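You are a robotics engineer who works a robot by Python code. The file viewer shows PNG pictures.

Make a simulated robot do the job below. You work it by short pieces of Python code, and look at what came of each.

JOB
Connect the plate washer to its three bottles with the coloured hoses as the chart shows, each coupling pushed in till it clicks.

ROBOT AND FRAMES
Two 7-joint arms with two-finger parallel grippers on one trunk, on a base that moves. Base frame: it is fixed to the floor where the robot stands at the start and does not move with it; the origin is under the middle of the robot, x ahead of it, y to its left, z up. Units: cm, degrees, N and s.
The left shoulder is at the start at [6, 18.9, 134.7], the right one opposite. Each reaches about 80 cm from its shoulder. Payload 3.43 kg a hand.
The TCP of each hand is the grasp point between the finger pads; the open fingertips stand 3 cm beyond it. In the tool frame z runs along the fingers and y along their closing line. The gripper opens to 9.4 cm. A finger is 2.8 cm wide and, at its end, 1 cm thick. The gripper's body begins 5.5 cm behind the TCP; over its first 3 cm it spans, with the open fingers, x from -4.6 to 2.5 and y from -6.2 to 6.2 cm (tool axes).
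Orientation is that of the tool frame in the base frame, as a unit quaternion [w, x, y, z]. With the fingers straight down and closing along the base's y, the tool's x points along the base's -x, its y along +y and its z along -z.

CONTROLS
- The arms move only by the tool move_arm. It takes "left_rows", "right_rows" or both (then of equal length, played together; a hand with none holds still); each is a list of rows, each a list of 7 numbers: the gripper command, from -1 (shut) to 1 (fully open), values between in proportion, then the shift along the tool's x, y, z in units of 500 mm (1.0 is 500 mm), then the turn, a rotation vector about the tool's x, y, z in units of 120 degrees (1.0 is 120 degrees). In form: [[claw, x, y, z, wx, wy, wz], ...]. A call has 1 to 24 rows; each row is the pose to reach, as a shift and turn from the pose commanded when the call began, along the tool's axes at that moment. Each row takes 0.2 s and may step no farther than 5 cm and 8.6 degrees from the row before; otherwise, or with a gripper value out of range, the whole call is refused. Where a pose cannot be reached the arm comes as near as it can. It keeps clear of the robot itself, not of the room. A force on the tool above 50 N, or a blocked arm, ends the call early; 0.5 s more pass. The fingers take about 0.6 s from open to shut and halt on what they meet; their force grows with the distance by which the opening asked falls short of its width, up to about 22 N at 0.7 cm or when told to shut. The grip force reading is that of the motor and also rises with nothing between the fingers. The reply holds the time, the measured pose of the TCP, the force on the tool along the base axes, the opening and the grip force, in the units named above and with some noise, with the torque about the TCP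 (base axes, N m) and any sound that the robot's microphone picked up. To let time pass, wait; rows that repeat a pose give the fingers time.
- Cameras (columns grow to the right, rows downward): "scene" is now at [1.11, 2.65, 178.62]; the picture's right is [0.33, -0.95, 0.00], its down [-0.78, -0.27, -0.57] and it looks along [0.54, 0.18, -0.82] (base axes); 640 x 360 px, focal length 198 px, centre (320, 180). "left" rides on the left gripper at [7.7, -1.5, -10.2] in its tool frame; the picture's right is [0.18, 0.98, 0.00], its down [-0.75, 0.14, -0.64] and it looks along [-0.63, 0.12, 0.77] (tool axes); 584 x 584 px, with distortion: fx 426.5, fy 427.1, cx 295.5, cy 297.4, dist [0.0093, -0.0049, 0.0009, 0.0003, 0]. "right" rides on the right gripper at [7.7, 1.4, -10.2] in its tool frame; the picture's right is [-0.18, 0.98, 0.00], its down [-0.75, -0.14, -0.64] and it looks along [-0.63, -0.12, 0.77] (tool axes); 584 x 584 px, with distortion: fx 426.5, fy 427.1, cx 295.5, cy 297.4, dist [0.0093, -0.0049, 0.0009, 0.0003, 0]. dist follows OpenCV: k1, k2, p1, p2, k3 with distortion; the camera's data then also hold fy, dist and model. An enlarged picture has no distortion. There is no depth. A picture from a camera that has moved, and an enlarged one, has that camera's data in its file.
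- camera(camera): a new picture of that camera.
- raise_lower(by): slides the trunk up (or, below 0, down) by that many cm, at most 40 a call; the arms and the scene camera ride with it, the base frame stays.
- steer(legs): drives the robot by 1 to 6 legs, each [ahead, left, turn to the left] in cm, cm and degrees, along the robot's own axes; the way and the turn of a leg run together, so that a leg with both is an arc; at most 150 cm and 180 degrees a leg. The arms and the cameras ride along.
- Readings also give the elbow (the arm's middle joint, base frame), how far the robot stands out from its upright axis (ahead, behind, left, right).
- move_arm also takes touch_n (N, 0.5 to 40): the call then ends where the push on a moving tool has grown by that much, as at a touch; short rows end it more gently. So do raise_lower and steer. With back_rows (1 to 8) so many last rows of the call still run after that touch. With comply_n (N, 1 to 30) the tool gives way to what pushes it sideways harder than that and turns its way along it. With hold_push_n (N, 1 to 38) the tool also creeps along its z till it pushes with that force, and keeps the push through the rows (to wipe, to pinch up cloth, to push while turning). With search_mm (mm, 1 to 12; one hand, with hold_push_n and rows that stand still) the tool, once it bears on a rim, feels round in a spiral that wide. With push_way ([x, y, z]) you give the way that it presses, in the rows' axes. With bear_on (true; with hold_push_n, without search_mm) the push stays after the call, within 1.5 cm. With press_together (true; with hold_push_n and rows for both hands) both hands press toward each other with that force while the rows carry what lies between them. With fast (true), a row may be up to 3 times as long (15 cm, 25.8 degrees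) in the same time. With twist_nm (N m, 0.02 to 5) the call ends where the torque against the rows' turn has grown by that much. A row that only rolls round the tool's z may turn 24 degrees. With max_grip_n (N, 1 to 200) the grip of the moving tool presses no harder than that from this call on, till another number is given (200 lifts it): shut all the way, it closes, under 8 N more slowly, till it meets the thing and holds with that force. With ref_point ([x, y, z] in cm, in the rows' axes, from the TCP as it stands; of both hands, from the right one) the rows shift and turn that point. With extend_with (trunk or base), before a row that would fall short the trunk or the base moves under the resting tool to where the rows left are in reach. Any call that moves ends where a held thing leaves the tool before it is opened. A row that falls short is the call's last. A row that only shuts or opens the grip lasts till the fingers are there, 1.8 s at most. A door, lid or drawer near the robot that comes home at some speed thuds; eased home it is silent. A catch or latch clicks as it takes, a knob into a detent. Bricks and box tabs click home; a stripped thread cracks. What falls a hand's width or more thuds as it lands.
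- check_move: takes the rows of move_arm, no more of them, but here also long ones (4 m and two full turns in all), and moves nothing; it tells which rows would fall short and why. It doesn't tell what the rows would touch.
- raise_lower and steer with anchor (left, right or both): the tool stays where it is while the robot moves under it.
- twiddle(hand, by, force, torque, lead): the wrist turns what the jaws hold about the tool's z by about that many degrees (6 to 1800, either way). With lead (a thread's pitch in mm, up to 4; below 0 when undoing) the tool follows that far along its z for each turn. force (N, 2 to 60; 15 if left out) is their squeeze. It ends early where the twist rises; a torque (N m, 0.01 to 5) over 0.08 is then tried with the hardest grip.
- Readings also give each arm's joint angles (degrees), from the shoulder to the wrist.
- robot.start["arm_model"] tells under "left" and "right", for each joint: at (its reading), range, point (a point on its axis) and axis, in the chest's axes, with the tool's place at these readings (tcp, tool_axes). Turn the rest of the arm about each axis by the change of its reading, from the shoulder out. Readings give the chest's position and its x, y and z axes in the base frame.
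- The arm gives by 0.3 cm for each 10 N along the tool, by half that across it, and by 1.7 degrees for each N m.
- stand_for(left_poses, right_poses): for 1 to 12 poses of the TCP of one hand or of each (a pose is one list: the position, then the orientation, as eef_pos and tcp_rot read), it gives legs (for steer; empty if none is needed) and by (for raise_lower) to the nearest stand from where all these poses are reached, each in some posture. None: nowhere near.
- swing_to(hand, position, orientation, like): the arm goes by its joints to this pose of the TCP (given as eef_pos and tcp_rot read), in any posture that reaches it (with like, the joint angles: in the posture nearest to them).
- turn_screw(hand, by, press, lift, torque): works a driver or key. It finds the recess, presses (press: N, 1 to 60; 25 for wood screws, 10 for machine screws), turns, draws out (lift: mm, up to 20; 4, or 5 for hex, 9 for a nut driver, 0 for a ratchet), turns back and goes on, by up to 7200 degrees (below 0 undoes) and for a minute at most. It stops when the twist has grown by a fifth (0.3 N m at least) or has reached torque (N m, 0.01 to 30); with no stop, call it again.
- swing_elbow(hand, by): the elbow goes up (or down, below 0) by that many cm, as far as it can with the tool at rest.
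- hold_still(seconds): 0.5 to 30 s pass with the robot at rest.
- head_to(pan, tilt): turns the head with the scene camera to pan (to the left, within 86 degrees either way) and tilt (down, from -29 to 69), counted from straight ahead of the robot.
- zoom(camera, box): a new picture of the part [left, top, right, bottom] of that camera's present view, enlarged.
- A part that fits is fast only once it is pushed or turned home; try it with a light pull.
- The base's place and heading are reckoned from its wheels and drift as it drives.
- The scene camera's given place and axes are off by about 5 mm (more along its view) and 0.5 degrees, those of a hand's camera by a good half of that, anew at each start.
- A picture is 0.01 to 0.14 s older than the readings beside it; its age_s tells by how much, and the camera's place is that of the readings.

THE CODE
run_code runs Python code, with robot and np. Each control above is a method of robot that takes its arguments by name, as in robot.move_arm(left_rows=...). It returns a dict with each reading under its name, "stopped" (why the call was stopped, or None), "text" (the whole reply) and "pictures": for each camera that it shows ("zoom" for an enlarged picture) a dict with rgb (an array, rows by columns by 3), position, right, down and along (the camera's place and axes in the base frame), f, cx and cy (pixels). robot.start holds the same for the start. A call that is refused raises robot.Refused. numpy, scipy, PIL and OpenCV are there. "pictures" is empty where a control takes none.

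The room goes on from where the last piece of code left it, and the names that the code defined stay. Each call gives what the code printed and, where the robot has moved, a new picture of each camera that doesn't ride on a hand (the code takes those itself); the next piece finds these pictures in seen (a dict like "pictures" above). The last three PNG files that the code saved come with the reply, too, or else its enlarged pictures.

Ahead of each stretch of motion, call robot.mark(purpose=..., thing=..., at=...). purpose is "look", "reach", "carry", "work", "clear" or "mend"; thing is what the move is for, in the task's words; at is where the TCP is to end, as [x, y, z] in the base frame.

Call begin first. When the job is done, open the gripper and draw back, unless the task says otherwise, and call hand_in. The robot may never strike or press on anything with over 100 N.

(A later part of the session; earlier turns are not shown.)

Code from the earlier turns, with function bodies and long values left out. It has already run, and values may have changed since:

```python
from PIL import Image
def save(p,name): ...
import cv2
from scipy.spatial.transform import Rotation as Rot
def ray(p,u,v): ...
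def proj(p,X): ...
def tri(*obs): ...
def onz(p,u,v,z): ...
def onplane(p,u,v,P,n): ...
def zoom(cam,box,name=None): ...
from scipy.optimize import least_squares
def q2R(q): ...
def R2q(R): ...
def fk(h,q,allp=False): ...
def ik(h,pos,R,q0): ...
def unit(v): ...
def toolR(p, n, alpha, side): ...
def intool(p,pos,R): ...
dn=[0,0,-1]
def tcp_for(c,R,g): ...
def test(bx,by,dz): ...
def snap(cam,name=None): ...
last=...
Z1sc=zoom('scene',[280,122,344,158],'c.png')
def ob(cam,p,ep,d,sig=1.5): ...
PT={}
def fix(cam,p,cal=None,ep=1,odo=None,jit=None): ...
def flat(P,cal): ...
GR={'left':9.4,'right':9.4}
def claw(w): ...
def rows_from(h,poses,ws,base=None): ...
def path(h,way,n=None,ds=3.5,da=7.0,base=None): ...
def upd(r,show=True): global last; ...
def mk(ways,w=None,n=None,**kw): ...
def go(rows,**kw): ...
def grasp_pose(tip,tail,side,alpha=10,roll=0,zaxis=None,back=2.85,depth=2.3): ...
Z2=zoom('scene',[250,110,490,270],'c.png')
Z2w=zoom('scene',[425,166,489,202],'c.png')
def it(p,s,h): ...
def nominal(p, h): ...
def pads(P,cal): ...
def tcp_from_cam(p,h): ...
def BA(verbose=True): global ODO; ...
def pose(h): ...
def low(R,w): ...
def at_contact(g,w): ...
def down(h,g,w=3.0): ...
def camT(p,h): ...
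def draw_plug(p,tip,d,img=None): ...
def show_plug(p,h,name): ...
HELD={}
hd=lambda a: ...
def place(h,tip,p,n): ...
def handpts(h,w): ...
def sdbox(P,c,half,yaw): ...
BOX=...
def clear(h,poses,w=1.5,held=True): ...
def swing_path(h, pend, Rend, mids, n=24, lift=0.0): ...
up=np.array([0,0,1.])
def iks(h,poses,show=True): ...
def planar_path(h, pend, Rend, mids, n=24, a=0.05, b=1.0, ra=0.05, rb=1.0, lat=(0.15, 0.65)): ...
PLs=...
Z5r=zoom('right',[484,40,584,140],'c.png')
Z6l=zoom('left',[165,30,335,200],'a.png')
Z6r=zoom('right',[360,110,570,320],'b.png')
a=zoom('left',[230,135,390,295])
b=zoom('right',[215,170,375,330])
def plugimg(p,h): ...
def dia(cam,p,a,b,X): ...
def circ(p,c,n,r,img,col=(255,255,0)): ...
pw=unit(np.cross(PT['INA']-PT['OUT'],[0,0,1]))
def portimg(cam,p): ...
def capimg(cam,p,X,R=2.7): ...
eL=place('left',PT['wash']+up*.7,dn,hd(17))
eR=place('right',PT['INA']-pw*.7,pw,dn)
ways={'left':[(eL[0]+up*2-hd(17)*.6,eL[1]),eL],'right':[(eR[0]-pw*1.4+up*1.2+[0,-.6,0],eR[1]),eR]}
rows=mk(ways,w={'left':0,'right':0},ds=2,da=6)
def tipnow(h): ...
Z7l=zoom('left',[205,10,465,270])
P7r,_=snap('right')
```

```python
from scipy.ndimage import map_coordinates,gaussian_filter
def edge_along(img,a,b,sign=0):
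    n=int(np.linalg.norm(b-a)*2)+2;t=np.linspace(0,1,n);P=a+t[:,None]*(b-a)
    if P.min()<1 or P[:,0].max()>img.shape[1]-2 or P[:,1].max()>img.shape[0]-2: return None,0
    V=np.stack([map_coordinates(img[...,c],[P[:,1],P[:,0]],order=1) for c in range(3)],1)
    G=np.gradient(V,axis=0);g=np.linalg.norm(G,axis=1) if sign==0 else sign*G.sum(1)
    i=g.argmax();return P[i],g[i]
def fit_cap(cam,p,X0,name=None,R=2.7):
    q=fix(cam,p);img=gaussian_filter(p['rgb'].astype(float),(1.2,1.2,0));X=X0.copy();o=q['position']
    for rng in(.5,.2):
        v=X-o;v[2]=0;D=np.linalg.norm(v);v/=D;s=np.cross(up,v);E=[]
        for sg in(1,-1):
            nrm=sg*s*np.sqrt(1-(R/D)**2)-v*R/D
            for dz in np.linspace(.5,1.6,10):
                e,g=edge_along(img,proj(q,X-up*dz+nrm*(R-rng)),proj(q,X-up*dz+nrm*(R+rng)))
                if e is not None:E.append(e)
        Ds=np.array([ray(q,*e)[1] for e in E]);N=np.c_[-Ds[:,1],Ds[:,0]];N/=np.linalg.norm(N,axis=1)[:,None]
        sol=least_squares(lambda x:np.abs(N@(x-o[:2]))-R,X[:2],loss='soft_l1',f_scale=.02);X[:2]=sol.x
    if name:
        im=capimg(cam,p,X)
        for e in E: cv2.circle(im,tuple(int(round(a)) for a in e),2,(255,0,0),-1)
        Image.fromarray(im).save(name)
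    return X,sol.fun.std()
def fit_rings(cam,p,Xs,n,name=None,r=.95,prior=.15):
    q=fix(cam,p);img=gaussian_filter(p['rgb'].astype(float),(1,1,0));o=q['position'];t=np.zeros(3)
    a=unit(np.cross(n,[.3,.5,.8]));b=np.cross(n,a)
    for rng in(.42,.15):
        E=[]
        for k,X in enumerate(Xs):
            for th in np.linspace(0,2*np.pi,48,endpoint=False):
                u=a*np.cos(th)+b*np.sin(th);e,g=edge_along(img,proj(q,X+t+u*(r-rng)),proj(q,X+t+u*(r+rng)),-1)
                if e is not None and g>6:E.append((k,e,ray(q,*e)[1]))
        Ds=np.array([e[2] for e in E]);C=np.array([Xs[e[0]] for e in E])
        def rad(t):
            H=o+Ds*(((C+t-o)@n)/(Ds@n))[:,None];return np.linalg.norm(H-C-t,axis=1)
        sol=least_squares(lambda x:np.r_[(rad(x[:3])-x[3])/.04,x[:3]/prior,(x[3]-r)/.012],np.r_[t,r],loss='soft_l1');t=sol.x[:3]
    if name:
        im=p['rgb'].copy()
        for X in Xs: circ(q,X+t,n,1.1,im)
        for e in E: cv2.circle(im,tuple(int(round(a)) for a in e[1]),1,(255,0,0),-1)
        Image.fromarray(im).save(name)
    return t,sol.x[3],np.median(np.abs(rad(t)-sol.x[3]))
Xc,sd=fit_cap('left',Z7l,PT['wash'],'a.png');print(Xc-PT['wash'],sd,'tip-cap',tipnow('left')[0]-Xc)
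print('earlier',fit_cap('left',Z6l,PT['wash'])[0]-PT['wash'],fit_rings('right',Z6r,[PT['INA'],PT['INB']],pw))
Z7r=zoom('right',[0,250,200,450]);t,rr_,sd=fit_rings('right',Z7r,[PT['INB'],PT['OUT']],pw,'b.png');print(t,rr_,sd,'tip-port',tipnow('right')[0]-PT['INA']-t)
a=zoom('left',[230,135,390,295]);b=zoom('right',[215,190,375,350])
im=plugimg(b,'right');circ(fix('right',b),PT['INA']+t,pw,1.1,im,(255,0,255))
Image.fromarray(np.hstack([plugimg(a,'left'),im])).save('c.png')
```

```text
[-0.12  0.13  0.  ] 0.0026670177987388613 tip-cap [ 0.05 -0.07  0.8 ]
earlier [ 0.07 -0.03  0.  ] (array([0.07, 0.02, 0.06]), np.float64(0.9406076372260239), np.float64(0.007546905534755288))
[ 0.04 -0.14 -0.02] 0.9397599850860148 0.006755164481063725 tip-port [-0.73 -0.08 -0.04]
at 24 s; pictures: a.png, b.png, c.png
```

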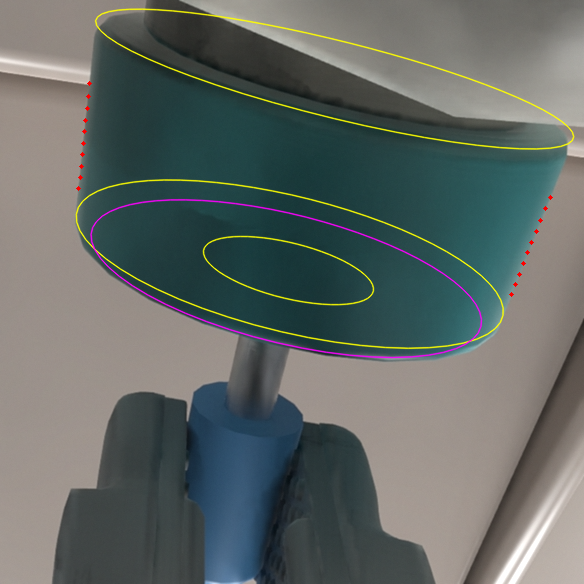

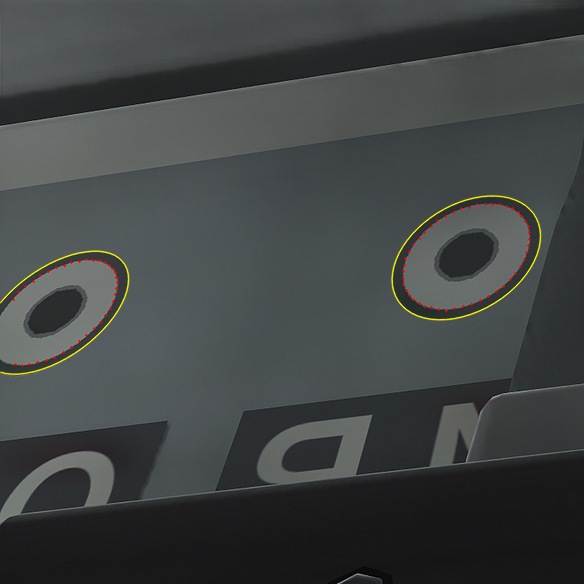

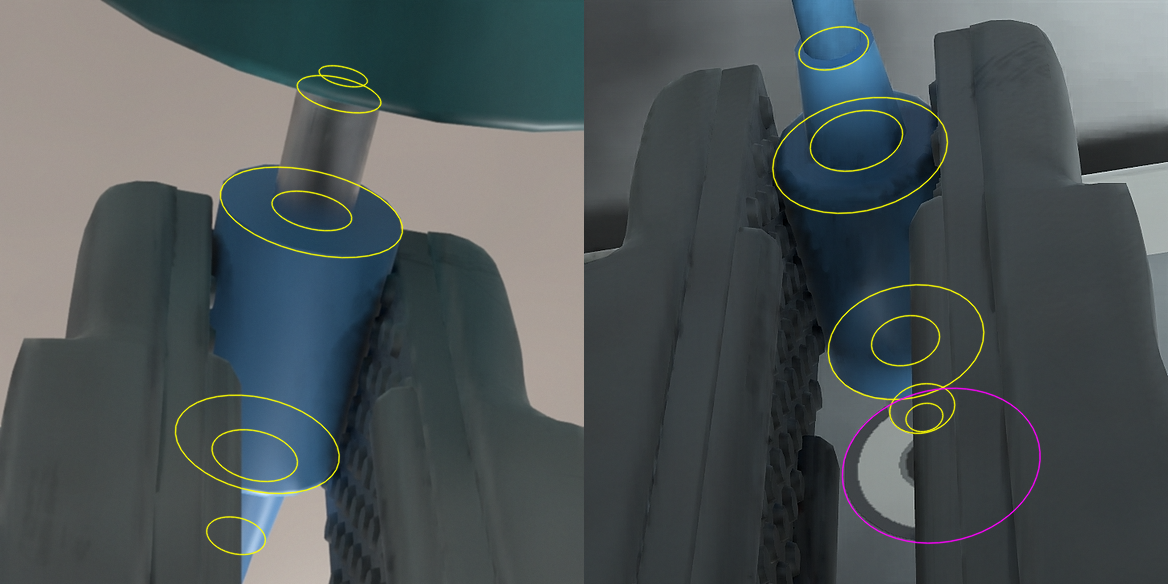

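```python
def push_rows(h,port,d,upto=1.7,step=.15):
    p,R=pose(h);tip=tipnow(h)[0];s0=(tip-port)@d
    ss=[s for s in [-.35] if s>s0+.1]+list(np.arange(max(-.1,s0+step),upto+1e-6,step))
    return {h+'_rows':rows_from(h,[(p+(port+d*s-tip),R) for s in ss],[0]*len(ss))}
portA=PT['INA']+t
robot.mark(purpose='work',thing='blue coupling into IN A',at=[float(a) for a in pose('right')[0]+pw*1.9])
go(push_rows('right',portA,pw),touch_n=15)
print('tip-port',tipnow('right')[0]-portA)
b=zoom('right',[215,190,375,350]);Image.fromarray(plugimg(b,'right')).save('a.png')
Z8r=zoom('right',[0,220,200,420]);t2,rr_,sd=fit_rings('right',Z8r,[PT['INB']+t,PT['OUT']+t],pw,'b.png');print(t2,tipnow('right')[0]-portA-t2)
```

```text
stopped: None
time: 27.3
left_eef_pos: [67.5, 66.52, 109.71]
left_tcp_rot: [0.698, -0.109, 0.7, 0.104]
left_ft_force: [0.0, -1.0, -0.5]
left_torque: [0.01, 0.01, -0.01]
left_gripper_width: 1.47
left_gripper_force: 21.8
left_joint angles: [18.2, 32.3, 67.4, 56.2, -0.9, -65.7, 0.6]
right_eef_pos: [55.03, 30.65, 95.98]
right_tcp_rot: [0.059, -0.02, 0.998, 0.001]
right_ft_force: [-10.1, 1.9, -1.6]
right_torque: [0.05, 0.25, 0.03]
right_gripper_width: 1.48
right_gripper_force: 22.0
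right_joint angles: [-25.9, 59.1, 2.1, 90.2, -6.8, 22.5, 29.6]
right joints allow a turn about the tool's z of: [140.0, -200.0]
chest position: [5.98, 29.74, 125.69]
heard: snap
tip-port [1.29 0.22 0.06]
[0.06 0.14 0.07] [ 1.23  0.08 -0.02]
at 27 s; pictures: scene, a.png, b.png
```

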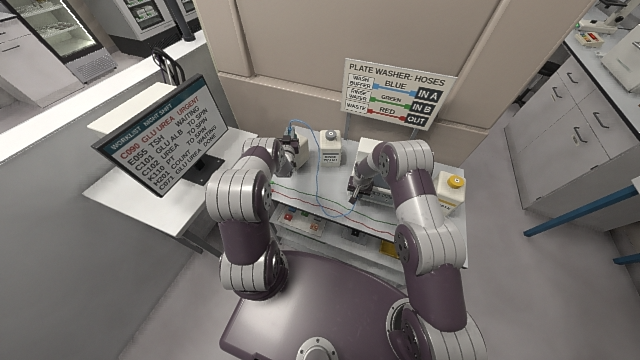

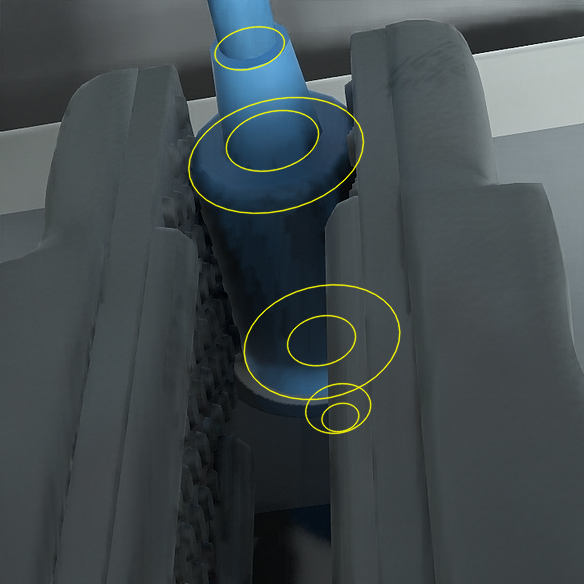

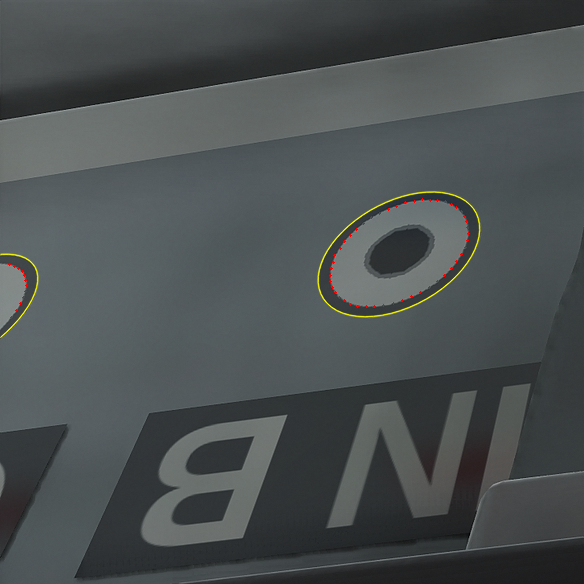

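```python
def shift_rows(h,vs,w=0):
    p,R=pose(h);return {h+'_rows':rows_from(h,[(p+np.array(v),R) for v in vs],[w]*len(vs))}
robot.mark(purpose='work',thing='light pull on the blue coupling at IN A',at=[float(a) for a in pose('right')[0]-pw*.2])
go(shift_rows('right',[-pw*s for s in(.3,.5,.62,.62,.62)]))
print('tip-port',tipnow('right')[0]-portA)
Z8l=zoom('left',[205,10,465,270]);Xc,sd=fit_cap('left',Z8l,PT['wash']);print(sd,'tip-cap',tipnow('left')[0]-Xc)
```

```text
stopped: None
time: 28.3
left_eef_pos: [67.64, 66.39, 109.65]
left_tcp_rot: [0.698, -0.109, 0.7, 0.105]
left_ft_force: [0.0, 0.3, -0.1]
left_mean force: [0.2, 0.26, -0.47]
left_torque: [0.02, 0.01, -0.03]
left_gripper_width: 1.47
left_gripper_force: 22.3
left_joint angles: [18.3, 32.0, 67.6, 56.4, -1.0, -65.9, 0.7]
right_eef_pos: [55.0, 30.66, 95.95]
right_tcp_rot: [0.064, -0.019, 0.998, 0.002]
right_ft_force: [1.3, -1.0, -3.4]
right_mean force: [1.66, -0.32, -3.96]
right_torque: [0.0, 0.06, -0.02]
right_gripper_width: 1.48
right_gripper_force: 22.0
right_joint angles: [-26.2, 58.3, 2.6, 91.2, -8.0, 21.2, 31.3]
right joints allow a turn about the tool's z of: [140.0, -200.0]
chest position: [6.36, 29.83, 125.8]
tip-port [ 1.27  0.09 -0.11]
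0.004380611715188931 tip-cap [ 0.14 -0.07  0.75]
at 28 s; pictures: scene, 129_zoom.png
```

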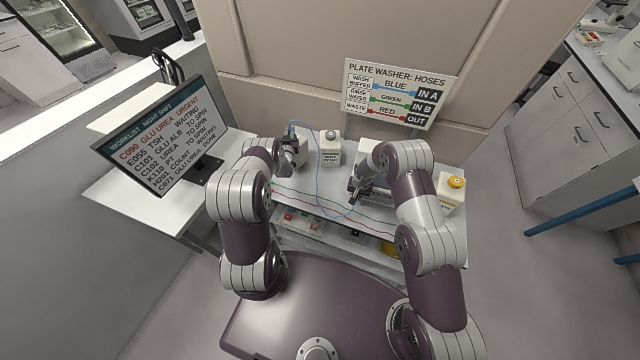

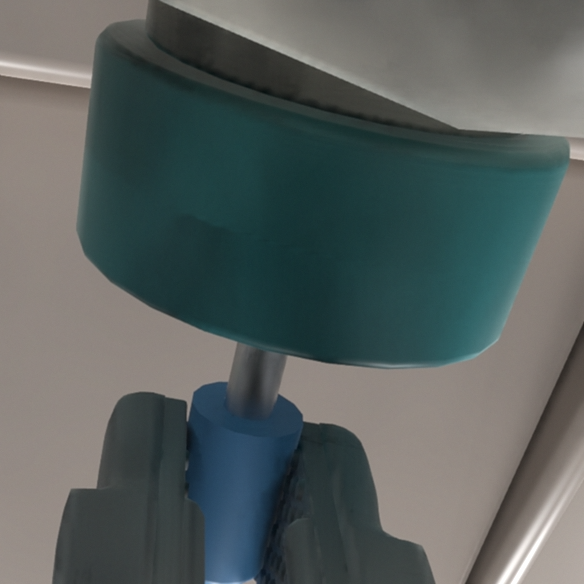

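```python
r=go(shift_rows('right',[-pw*.17]*3))
ok=r['right_mean force'][0]>3 and (tipnow('right')[0]-portA)@pw>1.05
print('tip-port',tipnow('right')[0]-portA,ok)
if ok:
    robot.mark(purpose='clear',thing='blue coupling at IN A',at=last['right_eef_pos'])
    p,R=pose('right')
    go({'right_rows':rows_from('right',[(p+pw*.2,R)]*3,[0,3.4,3.4])})
    Z8l=zoom('left',[205,10,465,270]);Xc,sd=fit_cap('left',Z8l,PT['wash']);print(sd,'tip-cap',tipnow('left')[0]-Xc)
    robot.mark(purpose='work',thing='blue coupling into the WASH BUFFER bottle',at=[float(a) for a in pose('left')[0]-up*1.95])
    go(push_rows('left',Xc,-up),touch_n=15)
    print('tip-cap',tipnow('left')[0]-Xc)
    a=zoom('left',[230,135,390,295]);b=zoom('right',[215,190,375,350])
    Image.fromarray(np.hstack([plugimg(a,'left'),plugimg(b,'right')])).save('c.png')
```

```text
stopped: None
time: 29.0
left_eef_pos: [67.67, 66.41, 109.63]
left_tcp_rot: [0.698, -0.109, 0.701, 0.104]
left_ft_force: [0.7, 0.2, -0.1]
left_mean force: [-0.33, 0.07, -0.14]
left_torque: [-0.03, -0.01, 0.01]
left_gripper_width: 1.47
left_gripper_force: 21.8
left_joint angles: [18.3, 31.8, 67.7, 56.5, -1.0, -66.0, 0.7]
right_eef_pos: [54.99, 30.65, 95.94]
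right_tcp_rot: [0.067, -0.02, 0.998, 0.003]
right_ft_force: [7.3, -0.1, -5.0]
right_mean force: [6.66, -0.42, -4.45]
right_torque: [0.01, -0.03, -0.05]
right_gripper_width: 1.48
right_gripper_force: 22.1
right_joint angles: [-26.2, 58.0, 2.8, 91.7, -8.5, 20.5, 31.7]
right joints allow a turn about the tool's z of: [140.0, -200.0]
chest position: [6.4, 29.71, 125.74]
tip-port [ 1.32  0.2  -0.03] True
stopped: None
time: 30.1
left_eef_pos: [67.59, 66.4, 109.67]
left_tcp_rot: [0.698, -0.109, 0.7, 0.104]
left_ft_force: [-0.1, 0.0, -0.7]
left_mean force: [0.16, -0.16, 0.08]
left_torque: [0.01, 0.03, -0.01]
left_gripper_width: 1.47
left_gripper_force: 22.0
left_joint angles: [18.3, 32.1, 67.5, 56.4, -0.9, -65.9, 0.6]
right_eef_pos: [55.0, 30.64, 96.01]
right_tcp_rot: [0.066, -0.02, 0.998, 0.003]
right_ft_force: [0.0, 0.5, 0.1]
right_mean force: [0.0, -0.01, 0.1]
right_torque: [-0.02, -0.01, 0.0]
right_gripper_width: 3.35
right_gripper_force: 0.0
right_joint angles: [-26.3, 58.1, 2.7, 91.5, -8.3, 20.9, 31.6]
right joints allow a turn about the tool's z of: [140.0, -200.0]
chest position: [6.24, 29.79, 125.7]
0.003342277016359786 tip-cap [ 0.11 -0.07  0.67]
stopped: None
time: 33.3
left_eef_pos: [67.59, 66.55, 107.71]
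left_tcp_rot: [0.702, -0.108, 0.696, 0.105]
left_ft_force: [-1.2, -0.6, 8.1]
left_torque: [0.07, -0.2, -0.01]
left_gripper_width: 1.47
left_gripper_force: 21.7
left_joint angles: [18.4, 36.9, 67.1, 53.4, -1.1, -67.9, 0.7]
right_eef_pos: [55.03, 30.67, 96.12]
right_tcp_rot: [0.066, -0.02, 0.998, 0.003]
right_ft_force: [0.5, 0.9, 0.0]
right_torque: [-0.03, -0.01, 0.02]
right_gripper_width: 3.35
right_gripper_force: 0.1
right_joint angles: [-26.2, 58.3, 2.6, 91.2, -8.2, 21.1, 31.4]
left joints allow a turn about the tool's z of: [170.0, -170.0]
chest position: [6.11, 29.63, 125.77]
heard: snap
tip-cap [-0.01 -0.03 -1.13]
at 33 s; pictures: scene, c.png
```

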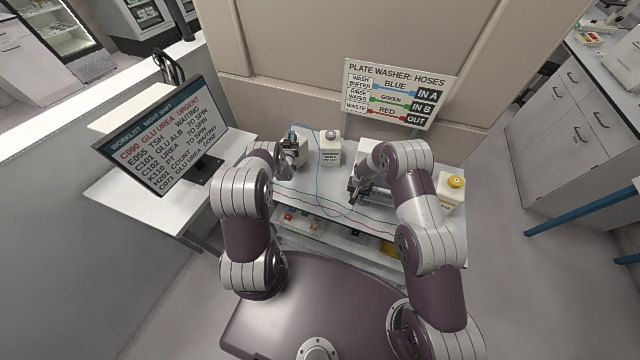

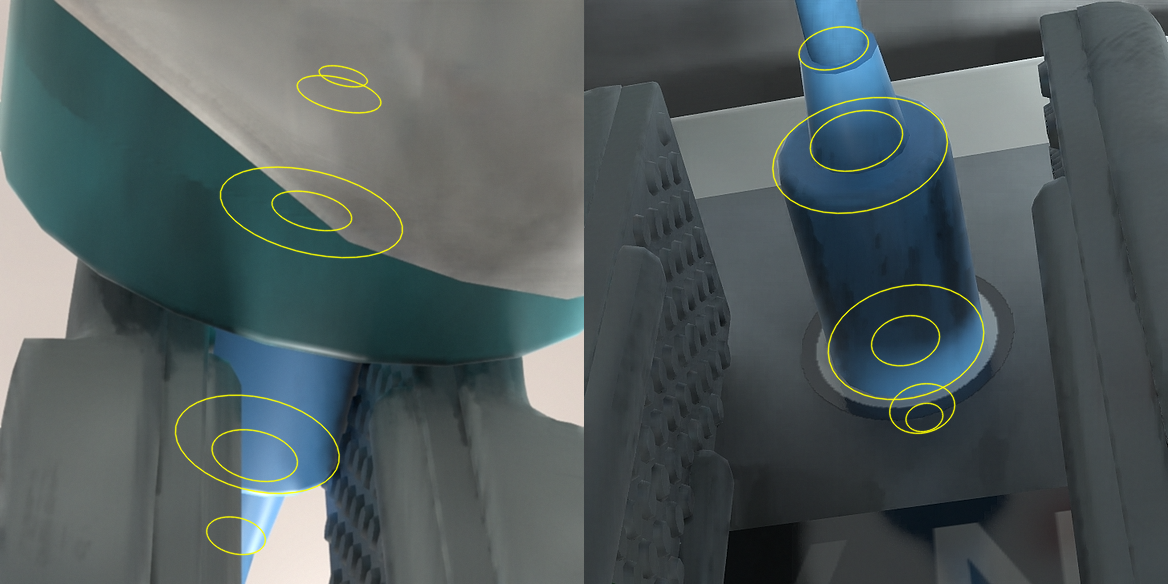

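```python
def brief(r,h): print(r['time'],r['stopped'],{k:r[k] for k in r if k.startswith(h) and any(s in k for s in('pos','force','width','angles'))},[l for l in r['text'].split('\n') if 'heard' in l or 'reach' in l])
def goq(rows,**kw):
    r=robot.move_arm(**rows,**kw)
    for k,v in rows.items(): GR[k[:-5]]=(v[-1][0]+1)/2*9.4
    upd(r,False)
    for k in rows: brief(r,k[:-5])
    return r
robot.mark(purpose='work',thing='light pull on the blue coupling at WASH BUFFER',at=[float(a) for a in pose('left')[0]+up*.2])
z0=last['left_eef_pos'][2]
r=goq(shift_rows('left',[up*s for s in(.35,.6,.78,.78,.78)]))
ok=r['left_mean force'][2]<-2.5 and r['left_eef_pos'][2]-z0<.2;print(ok)
if ok:
    robot.mark(purpose='clear',thing='blue coupling at WASH BUFFER',at=last['left_eef_pos'])
    p,R=pose('left');goq({'left_rows':rows_from('left',[(p-up*.22,R)]*2,[3.4,3.4])})
Z9=zoom('scene',[250,110,490,270],'a.png');Z9b=zoom('scene',[255,110,375,230],'b.png')
```

```text
34.4 None {'left_eef_pos': [67.64, 66.57, 107.75], 'left_ft_force': [-0.5, -2.4, -7.5], 'left_mean force': [-0.38, -2.45, -5.74], 'left_gripper_width': 1.47, 'left_gripper_force': 21.9, 'left_joint angles': [18.5, 35.3, 67.3, 54.7, -1.3, -66.8, 0.9]} []
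True
35.3 None {'left_eef_pos': [67.48, 66.7, 107.74], 'left_ft_force': [0.5, -0.1, -0.3], 'left_gripper_width': 3.35, 'left_gripper_force': 0.0, 'left_joint angles': [18.6, 35.9, 67.1, 54.2, -1.4, -67.1, 0.9]} []
at 35 s; pictures: scene, a.png, b.png
```

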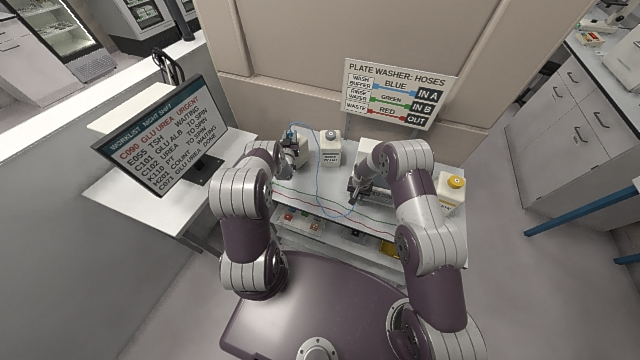

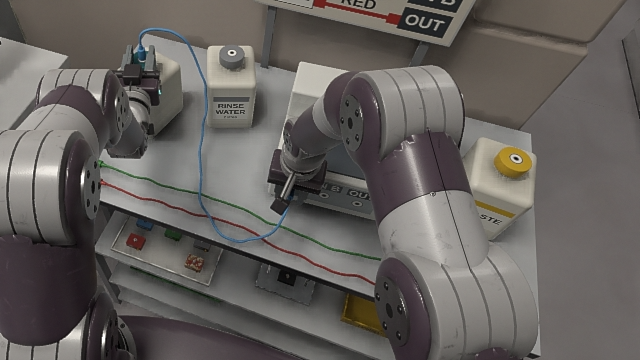

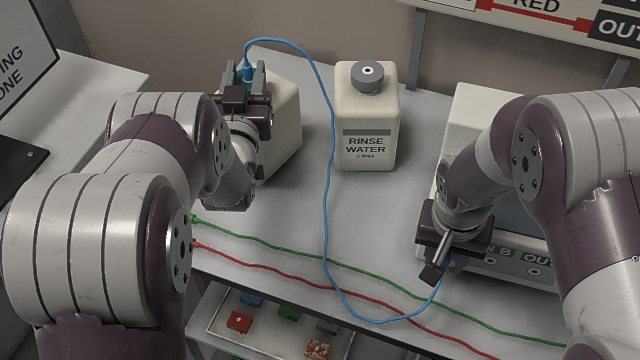

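```python
P9l,_=snap('left','a.png');P9r,_=snap('right','b.png')
s=fix('scene',Z9b)
for uv in [(250,42),(275,39),(300,50),(320,80),(333,120),(332,160),(325,200),(325,250),(335,287),(355,315),(380,322),(410,314),(432,298)]:
    print(uv,[onz(s,*uv,z)[:2].round(1).tolist() for z in(88.5,92,96,100,105,110,115)])
for n in('Lgrn_tail','Lred_tail'):print(n,proj(s,PT[n]))
```

```text
(250, 42) [[97.0, 81.0], [93.1, 78.9], [88.7, 76.5], [84.3, 74.1], [78.9, 71.1], [73.4, 68.1], [67.9, 65.1]]
(275, 39) [[99.5, 76.4], [95.6, 74.5], [91.1, 72.3], [86.6, 70.1], [80.9, 67.4], [75.3, 64.7], [69.7, 62.0]]
(300, 50) [[98.0, 70.2], [94.1, 68.5], [89.7, 66.7], [85.2, 64.8], [79.7, 62.4], [74.1, 60.1], [68.6, 57.8]]
(320, 80) [[90.8, 63.2], [87.3, 61.9], [83.2, 60.4], [79.1, 58.8], [74.0, 56.9], [68.9, 55.0], [63.8, 53.1]]
(333, 120) [[81.4, 57.3], [78.2, 56.2], [74.6, 54.9], [71.0, 53.7], [66.5, 52.2], [61.9, 50.6], [57.4, 49.0]]
(332, 160) [[72.1, 54.3], [69.3, 53.3], [66.1, 52.2], [63.0, 51.1], [59.0, 49.8], [55.1, 48.4], [51.1, 47.0]]
(325, 200) [[63.3, 52.5], [60.9, 51.7], [58.2, 50.6], [55.5, 49.6], [52.0, 48.4], [48.6, 47.1], [45.2, 45.9]]
(325, 250) [[54.0, 49.3], [52.0, 48.5], [49.7, 47.7], [47.4, 46.8], [44.6, 45.8], [41.7, 44.7], [38.9, 43.6]]
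(335, 287) [[48.2, 45.6], [46.4, 45.0], [44.4, 44.3], [42.4, 43.7], [40.0, 42.8], [37.5, 42.0], [35.0, 41.2]]
(355, 315) [[44.7, 41.3], [43.1, 40.9], [41.3, 40.4], [39.5, 39.9], [37.2, 39.4], [34.9, 38.8], [32.6, 38.2]]
(380, 322) [[44.8, 37.4], [43.2, 37.2], [41.4, 36.9], [39.6, 36.6], [37.3, 36.3], [35.0, 36.0], [32.7, 35.6]]
(410, 314) [[47.5, 33.5], [45.8, 33.5], [43.8, 33.4], [41.9, 33.3], [39.4, 33.2], [37.0, 33.1], [34.5, 33.0]]
(432, 298) [[51.2, 31.0], [49.3, 31.1], [47.2, 31.1], [45.0, 31.1], [42.3, 31.2], [39.7, 31.3], [37.0, 31.3]]
Lgrn_tail [200.13 221.08]
Lred_tail [199.82 245.34]
at 35 s; pictures: a.png, b.png
```

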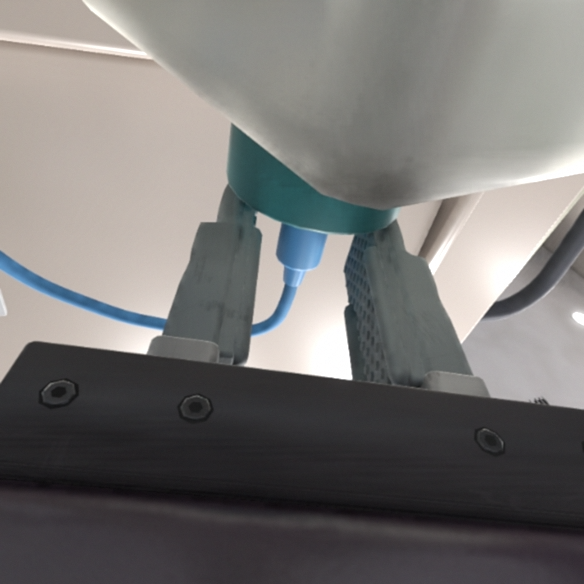

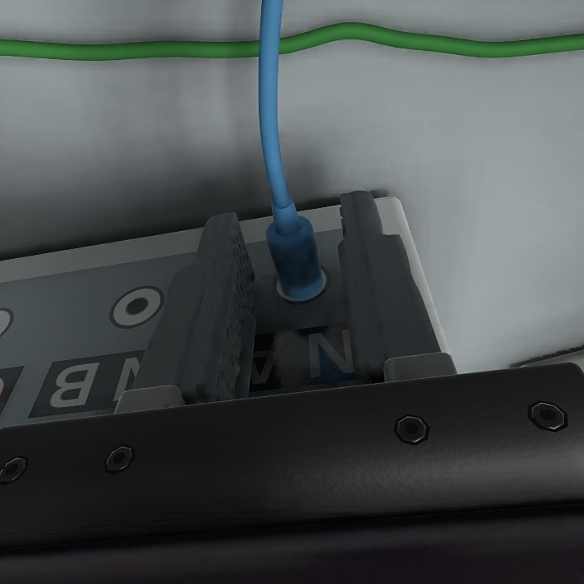

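```python
s=fix('scene',Z2)
A=onplane(s,274,169,PT['INA'],pw);B=onz(s,288,120,A[2]);C=onplane(s,290,95,B,pw);D=onz(s,298,66,C[2]);E=onz(s,443,208,A[2]);F=onz(s,459,133,C[2])
print('deck FL',A,'deck BL',B,'tower FL',C,'tower BL',D,'deck FR',E,'tower FR',F)
s=fix('scene',Z9)
print('waste top',[onz(s,u,v,102) for u,v in[(478,138),(536,155),(532,203),(466,182)]]);print('rinse top',[onz(s,u,v,102) for u,v in[(208,46),(253,46),(255,85),(207,85)]])
gl=at_contact(grasp_pose(PT['Lgrn_tip'],PT['Lgrn_tail'],1,alpha=8,back=2.95),3.0);gr=at_contact(grasp_pose(PT['Rgrn_tip'],PT['Rgrn_tail'],-1,alpha=8,back=2.95),3.0)
preL=(gl[0]-gl[1][:,2]*4,gl[1]);preR=(gr[0]-gr[1][:,2]*4,gr[1])
pL,RL=pose('left');pR,RR=pose('right')
wL=[(pL-RL[:,2]*3+up*1,RL),(PLs[15][0]+[-2.5,0,-.5],PLs[15][1])]
wR=[(pR+up*3.5-pw*1,RR),(np.array([50.5,22,101]),Rot.from_rotvec([0,0,-.3]).as_matrix()@RR),(preR[0]+[0,2,2.5],preR[1]),preR]
rows=mk({'left':wL,'right':wR},w={'left':3.4,'right':3.4},ds=3.8,da=7.5);n=len(rows['left_rows'])
print(n,robot.check_move(**rows)['text'])
clear('left',path('left',wL,n=n),3.4,False);clear('right',path('right',wR,n=n,ds=3.8,da=7.5),3.4,False)
q1=iks('left',path('left',wL,n=n),False)[-1];ch=np.array(last['chest position'])
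q2,e=ik('left',preL[0]-ch,preL[1],[27,55,12,82,-10,26,-110]);print(q1,q2,e)
def jpath(h,q1,q2,n=20):
    out=[]
    for u in np.linspace(0,1,n):
        p,R=fk(h,q1+(q2-q1)*u);out.append((p+np.array(last['chest position']),R))
    return out
J=jpath('left',q1,q2);clear('left',J,3.4,False);print(np.array([p for p,R in J[::3]]))
```

```text
deck FL [56.82 34.9  99.51] deck BL [69.76 35.08 99.51] tower FL [ 69.73  35.79 106.86] tower BL [ 78.24  36.02 106.86] deck FR [58.43  3.69 99.51] tower FR [ 70.45   4.31 106.86]
waste top [array([ 74.15,  -0.75, 102.  ]), array([ 73.4 , -11.05, 102.  ]), array([ 62.01,  -9.55, 102.  ]), array([ 62.84,   1.4 , 102.  ])]
rinse top [array([ 82.25,  57.08, 102.  ]), array([ 85.55,  47.41, 102.  ]), array([ 73.88,  43.76, 102.  ]), array([ 70.6 ,  53.35, 102.  ])]
16 every row is in reach
left {('finger', 'washcap'): (0.5, 0)}
right {('finger', 'washer'): (0.8, 0)}
[ 21.5    4.99  68.36  84.06  -2.55 -43.59 -24.44] [  26.7    54.78   13.73   83.1   -16.34   25.53 -103.92] 0.001840957767129729
left {('finger', 'wash'): (1.0, 5), ('body', 'wash'): (2.4, 16)}
[[ 58.81  66.22 110.95]
 [ 59.37  66.92 107.9 ]
 [ 59.27  67.67 104.93]
 [ 58.54  68.48 102.12]
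 [ 57.23  69.35  99.57]
 [ 55.41  70.27  97.38]
 [ 53.17  71.22  95.61]]
at 35 s; pictures: scene
```

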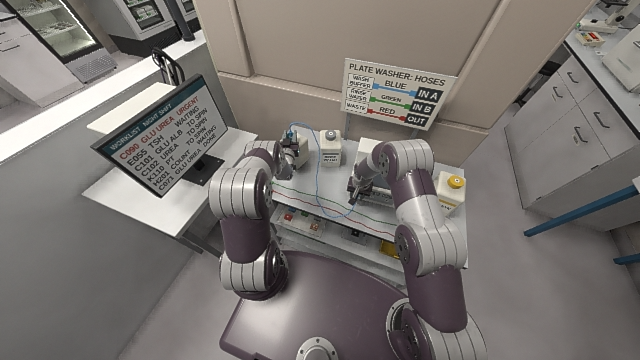

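```python
BOX.update(washer=([68,19.8,94],[11,16.2,5.8],2),tower=([74.5,20.2,100],[4.6,16.2,7],2),rinse=([77.8,50.3,95],[6,5.2,7.2],19),waste=([68,-5,95],[6,5.4,7.2],-6))
wL=[(pL-RL[:,2]*3+up*1,RL),(np.array([54.5,66.5,109]),PLs[15][1])]
rows=mk({'left':wL,'right':wR},w={'left':3.4,'right':3.4},ds=3.8,da=7.5);n=len(rows['left_rows'])
c=robot.check_move(**rows)['text'];print(n,c)
clear('left',path('left',wL,n=n),3.4,False)
q1=iks('left',path('left',wL,n=n),False)[-1];print(q1);clear('left',jpath('left',q1,q2),3.4,False)
if c.startswith('every'):
    robot.mark(purpose='reach',thing='both couplings of the green hose',at=[float(a) for a in gr[0]])
    goq(rows)
    q1=np.array(last['left_joint angles']);q2,e=ik('left',preL[0]-np.array(last['chest position']),preL[1],q2)
    J=jpath('left',q1,q2);clear('left',J,3.4,False)
    hp=np.vstack(list(handpts('left',3.4).values()))
    m=min(sdbox(hp@R.T+p,*x).min() for p,R in J for x in BOX.values());print('min clearance',m)
    if m>2:
        robot.mark(purpose='reach',thing='left coupling of the green hose',at=[float(a) for a in gl[0]])
        r=robot.swing_to(hand='left',position=[float(a) for a in preL[0]],orientation=[float(a) for a in R2q(preL[1])],like=[float(a) for a in q2]);upd(r)
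    P10l,_=snap('left','a.png');P10r,_=snap('right','b.png');Z10=zoom('scene',[250,110,490,270],'c.png')
```

```text
16 every row is in reach
left {('finger', 'washcap'): (0.5, 0)}
[ 25.35   2.17  72.83  89.68  -6.8  -50.93 -23.55]
left {}
39.8 None {'left_eef_pos': [54.51, 66.52, 108.99], 'left_ft_force': [-0.6, 0.7, 0.1], 'left_gripper_width': 3.35, 'left_gripper_force': 0.0, 'left_joint angles': [25.7, 1.7, 72.8, 90.0, -7.0, -50.8, -24.0]} []
39.8 None {'right_eef_pos': [49.47, -4.96, 95.38], 'right_ft_force': [-0.1, -0.2, -0.6], 'right_gripper_width': 3.35, 'right_gripper_force': 0.0, 'right_joint angles': [19.0, 47.1, 17.6, 96.2, -24.6, 18.1, 96.2]} []
left {}
min clearance 3.044112629735482
stopped: None
time: 42.0
left_eef_pos: [52.36, 71.48, 95.06]
left_tcp_rot: [-0.051, 0.718, 0.693, 0.048]
left_ft_force: [-0.5, -0.7, 0.8]
left_torque: [0.01, -0.02, 0.01]
left_gripper_width: 3.35
left_gripper_force: 0.0
left_joint angles: [26.8, 53.7, 16.0, 81.7, -16.5, 25.7, -104.0]
right_eef_pos: [49.49, -4.94, 95.38]
right_tcp_rot: [0.048, 0.717, 0.694, -0.049]
right_ft_force: [-0.4, 1.0, 0.3]
right_torque: [0.02, 0.01, -0.05]
right_gripper_width: 3.35
right_gripper_force: 0.2
right_joint angles: [19.0, 48.2, 16.0, 97.2, -25.4, 17.6, 97.0]
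chest position: [6.28, 29.69, 125.9]
at 42 s; pictures: scene, a.png, b.png, c.png
```

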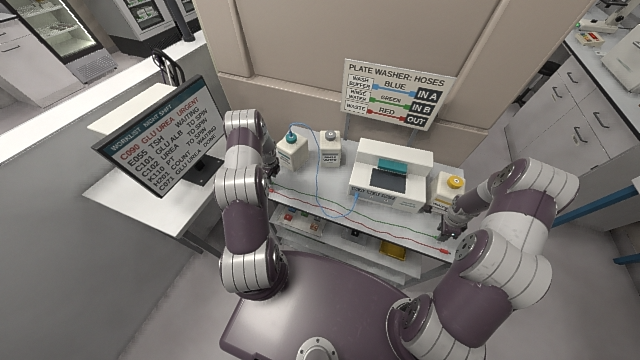

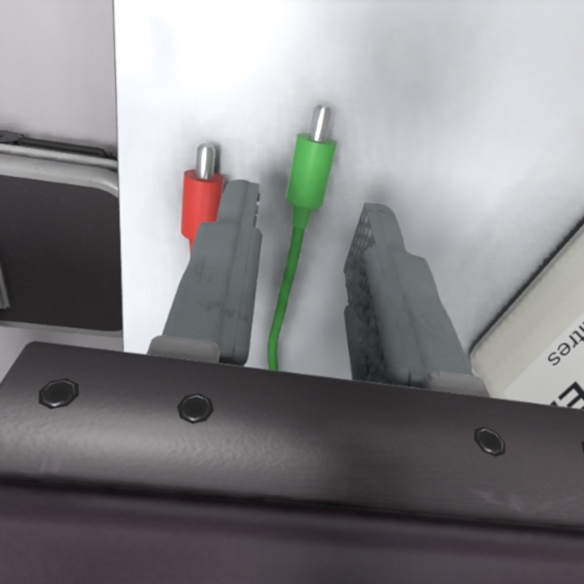

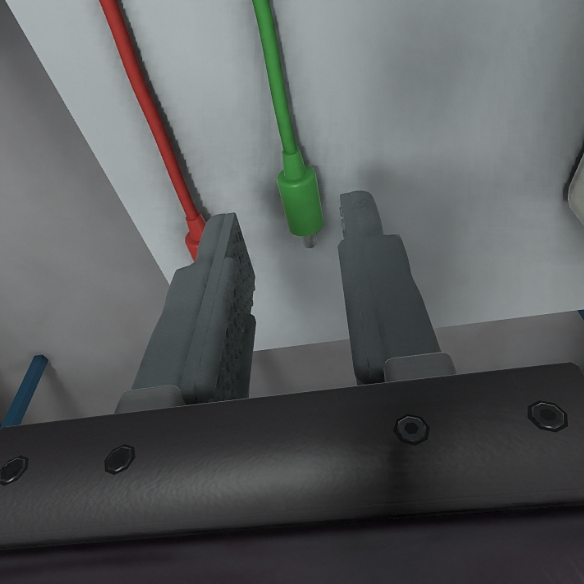

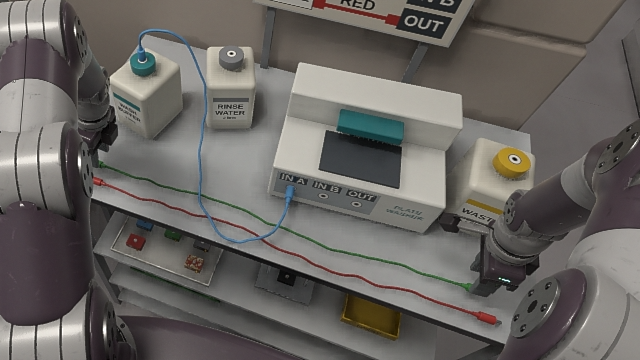

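```python
def cmask(rgb,col):
    f=rgb.astype(float);r,g,b=f[...,0],f[...,1],f[...,2]
    if col=='grn': return (g-np.maximum(r,b))/(g+15)>.13
    if col=='red': return (r-np.maximum(g,b))/(r+15)>.2
Z10l=zoom('left',[230,90,390,250]);Z10r=zoom('right',[220,115,380,275])
ZA=88.95
ims=[]
for h,p,k in(('left',Z10l,'Lgrn'),('right',Z10r,'Rgrn')):
    q=fix(h,p);ims.append(draw_plug(q,PT[k+'_tip'],unit(PT[k+'_tip']-PT[k+'_tail'])));print(proj(q,PT[k+'_tip']),proj(q,PT[k+'_tail']))
Image.fromarray(np.hstack(ims)).save('a.png')
```

```text
[330.35  52.44] [244.33 494.76]
[328.36 468.32] [256.52 123.66]
at 42 s; pictures: a.png
```

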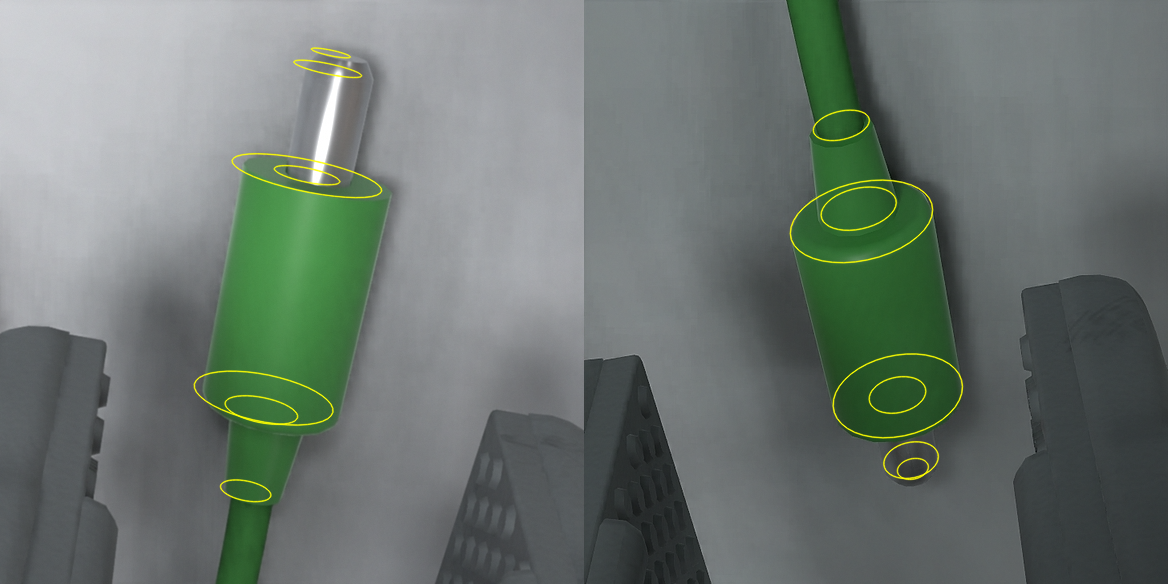

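```python
gl=(gl[0]+[.1,-.03,.08],gl[1]);gr=(gr[0]+[0,-.05,.08],gr[1]);print(gl[0],gr[0])
def down(h,g,w=3.2):
    p,R=g
    return rows_from(h,[(p-R[:,2]*d,R) for d in [2.8,1.4,.5,.1,0,0,0,0]],[w]*6+[0,0])
robot.mark(purpose='reach',thing='both couplings of the green hose',at=[float(a) for a in gr[0]])
goq(dict(left_rows=down('left',gl,3.4),right_rows=down('right',gr,3.4)))
print(pose('left')[0]-gl[0],pose('right')[0]-gr[0])
Z11l=zoom('left',[230,135,390,295],'a.png');Z11r=zoom('right',[215,170,375,330],'b.png')
```

```text
[52.47 72.06 91.24] [49.51 -5.57 91.24]
44.5 None {'left_eef_pos': [52.56, 72.39, 91.33], 'left_ft_force': [-0.1, 0.2, 0.6], 'left_mean force': [-0.02, -0.07, 0.01], 'left_gripper_width': 1.46, 'left_gripper_force': 22.1, 'left_joint angles': [27.5, 60.0, 16.3, 76.8, -17.7, 23.8, -102.9]} []
44.5 None {'right_eef_pos': [49.64, -5.74, 91.13], 'right_ft_force': [-1.1, -0.2, 4.6], 'right_mean force': [-0.38, 0.45, 5.12], 'right_gripper_width': 1.46, 'right_gripper_force': 22.6, 'right_joint angles': [20.0, 54.8, 17.8, 91.2, -28.7, 15.5, 99.4]} []
[0.   0.06 0.02] [ 0.03 -0.02 -0.11]
at 45 s; pictures: scene, a.png, b.png
```

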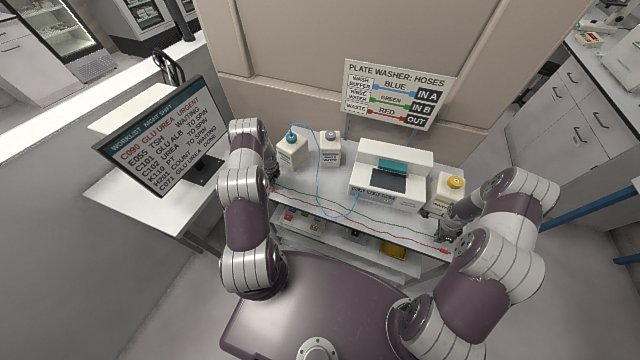

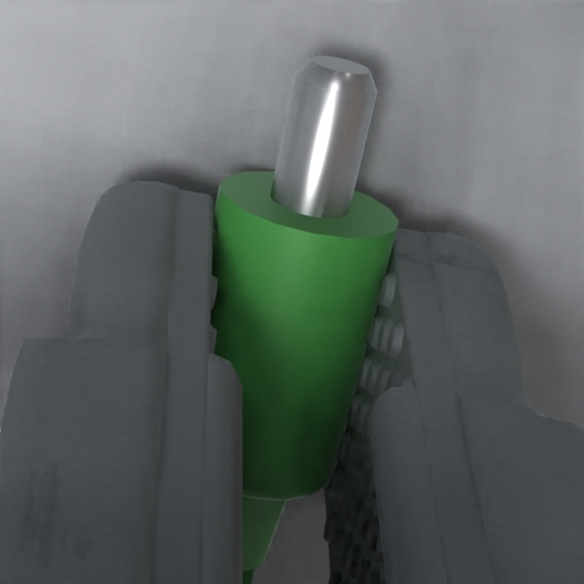

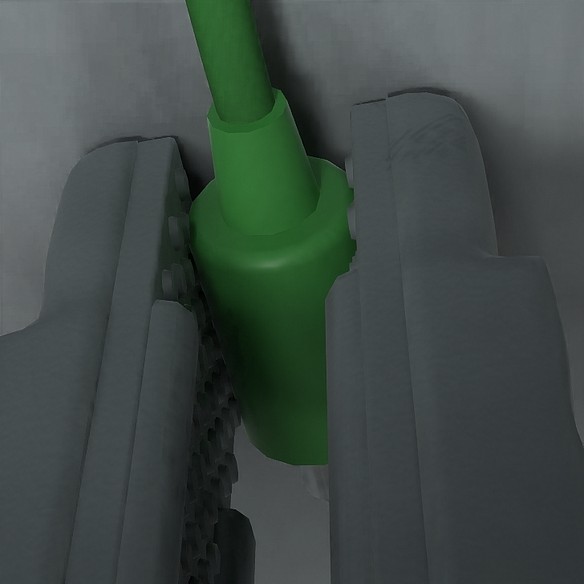

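```python
pL,RL=pose('left');pR,RR=pose('right')
cl=camT(Z11l,'left');cr=camT(Z11r,'right')
t=RL.T@(onz(fix('left',Z11l),341,65,ZA)-pL);f=RL.T@(onz(fix('left',Z11l),308,204,ZA)-pL);print(t,f,dia('left',Z11l,(216,186),(399,223),pL+RL@f))
d=unit([np.cos(np.radians(8)),0,np.sin(np.radians(8))]);HELD['left']=(t,d)
tl=RR.T@(onz(fix('right',Z11r),247,110,ZA)-pR);d=unit([-np.cos(np.radians(7.8)),0,np.sin(np.radians(7.8))]);print(tl,tl+4.8*d);HELD['right']=(tl+4.8*d,d)
wL=[(pL+[-1,-.2,7],RL),(pL+[-6,-.3,11.5],RL),(pL+[-12,-.4,13.5],RL)]
wR=[(pR+[-1,.2,7],RR),(pR+[-5,.3,11.5],RR),(pR+[-10,.4,13.5],RR)]
rows=mk({'left':wL,'right':wR},w={'left':0,'right':0},ds=2.3);c=robot.check_move(**rows)['text'];print(c)
if c.startswith('every'):
    robot.mark(purpose='carry',thing='green hose, out from under the blue loop, to RINSE WATER and IN B',at=[float(a) for a in PT['INB']+[-3.8,0,2.2]])
    goq(rows)
    Z12=zoom('scene',[250,110,490,270],'a.png')
    a=zoom('left',[230,135,390,295]);b=zoom('right',[215,170,375,330])
    Image.fromarray(np.hstack([plugimg(a,'left'),plugimg(b,'right')])).save('b.png')
    P12l,_=snap('left','c.png')
```

```text
[2.76 0.03 2.73] [1.56 0.   2.56] 1.6356683951567341
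[1.95 0.01 1.93] [-2.81  0.01  2.59]
every row is in reach
45.7 stopped in row 4 (left hand): the held thing left the tool; the commanded pose is now the measured one {'left_eef_pos': [51.16, 71.94, 98.71], 'left_ft_force': [-0.1, -0.1, -0.1], 'left_gripper_width': 0.0, 'left_gripper_force': 18.0, 'left_joint angles': [27.9, 47.3, 16.3, 86.3, -15.6, 26.7, -105.6]} []
45.7 stopped in row 4 (left hand): the held thing left the tool; the commanded pose is now the measured one {'right_eef_pos': [48.64, -5.73, 98.04], 'right_ft_force': [-0.1, 0.5, 0.2], 'right_gripper_width': 0.0, 'right_gripper_force': 15.5, 'right_joint angles': [20.3, 43.5, 16.0, 100.2, -23.1, 19.1, 93.2]} []
at 46 s; pictures: scene, a.png, b.png, c.png
```

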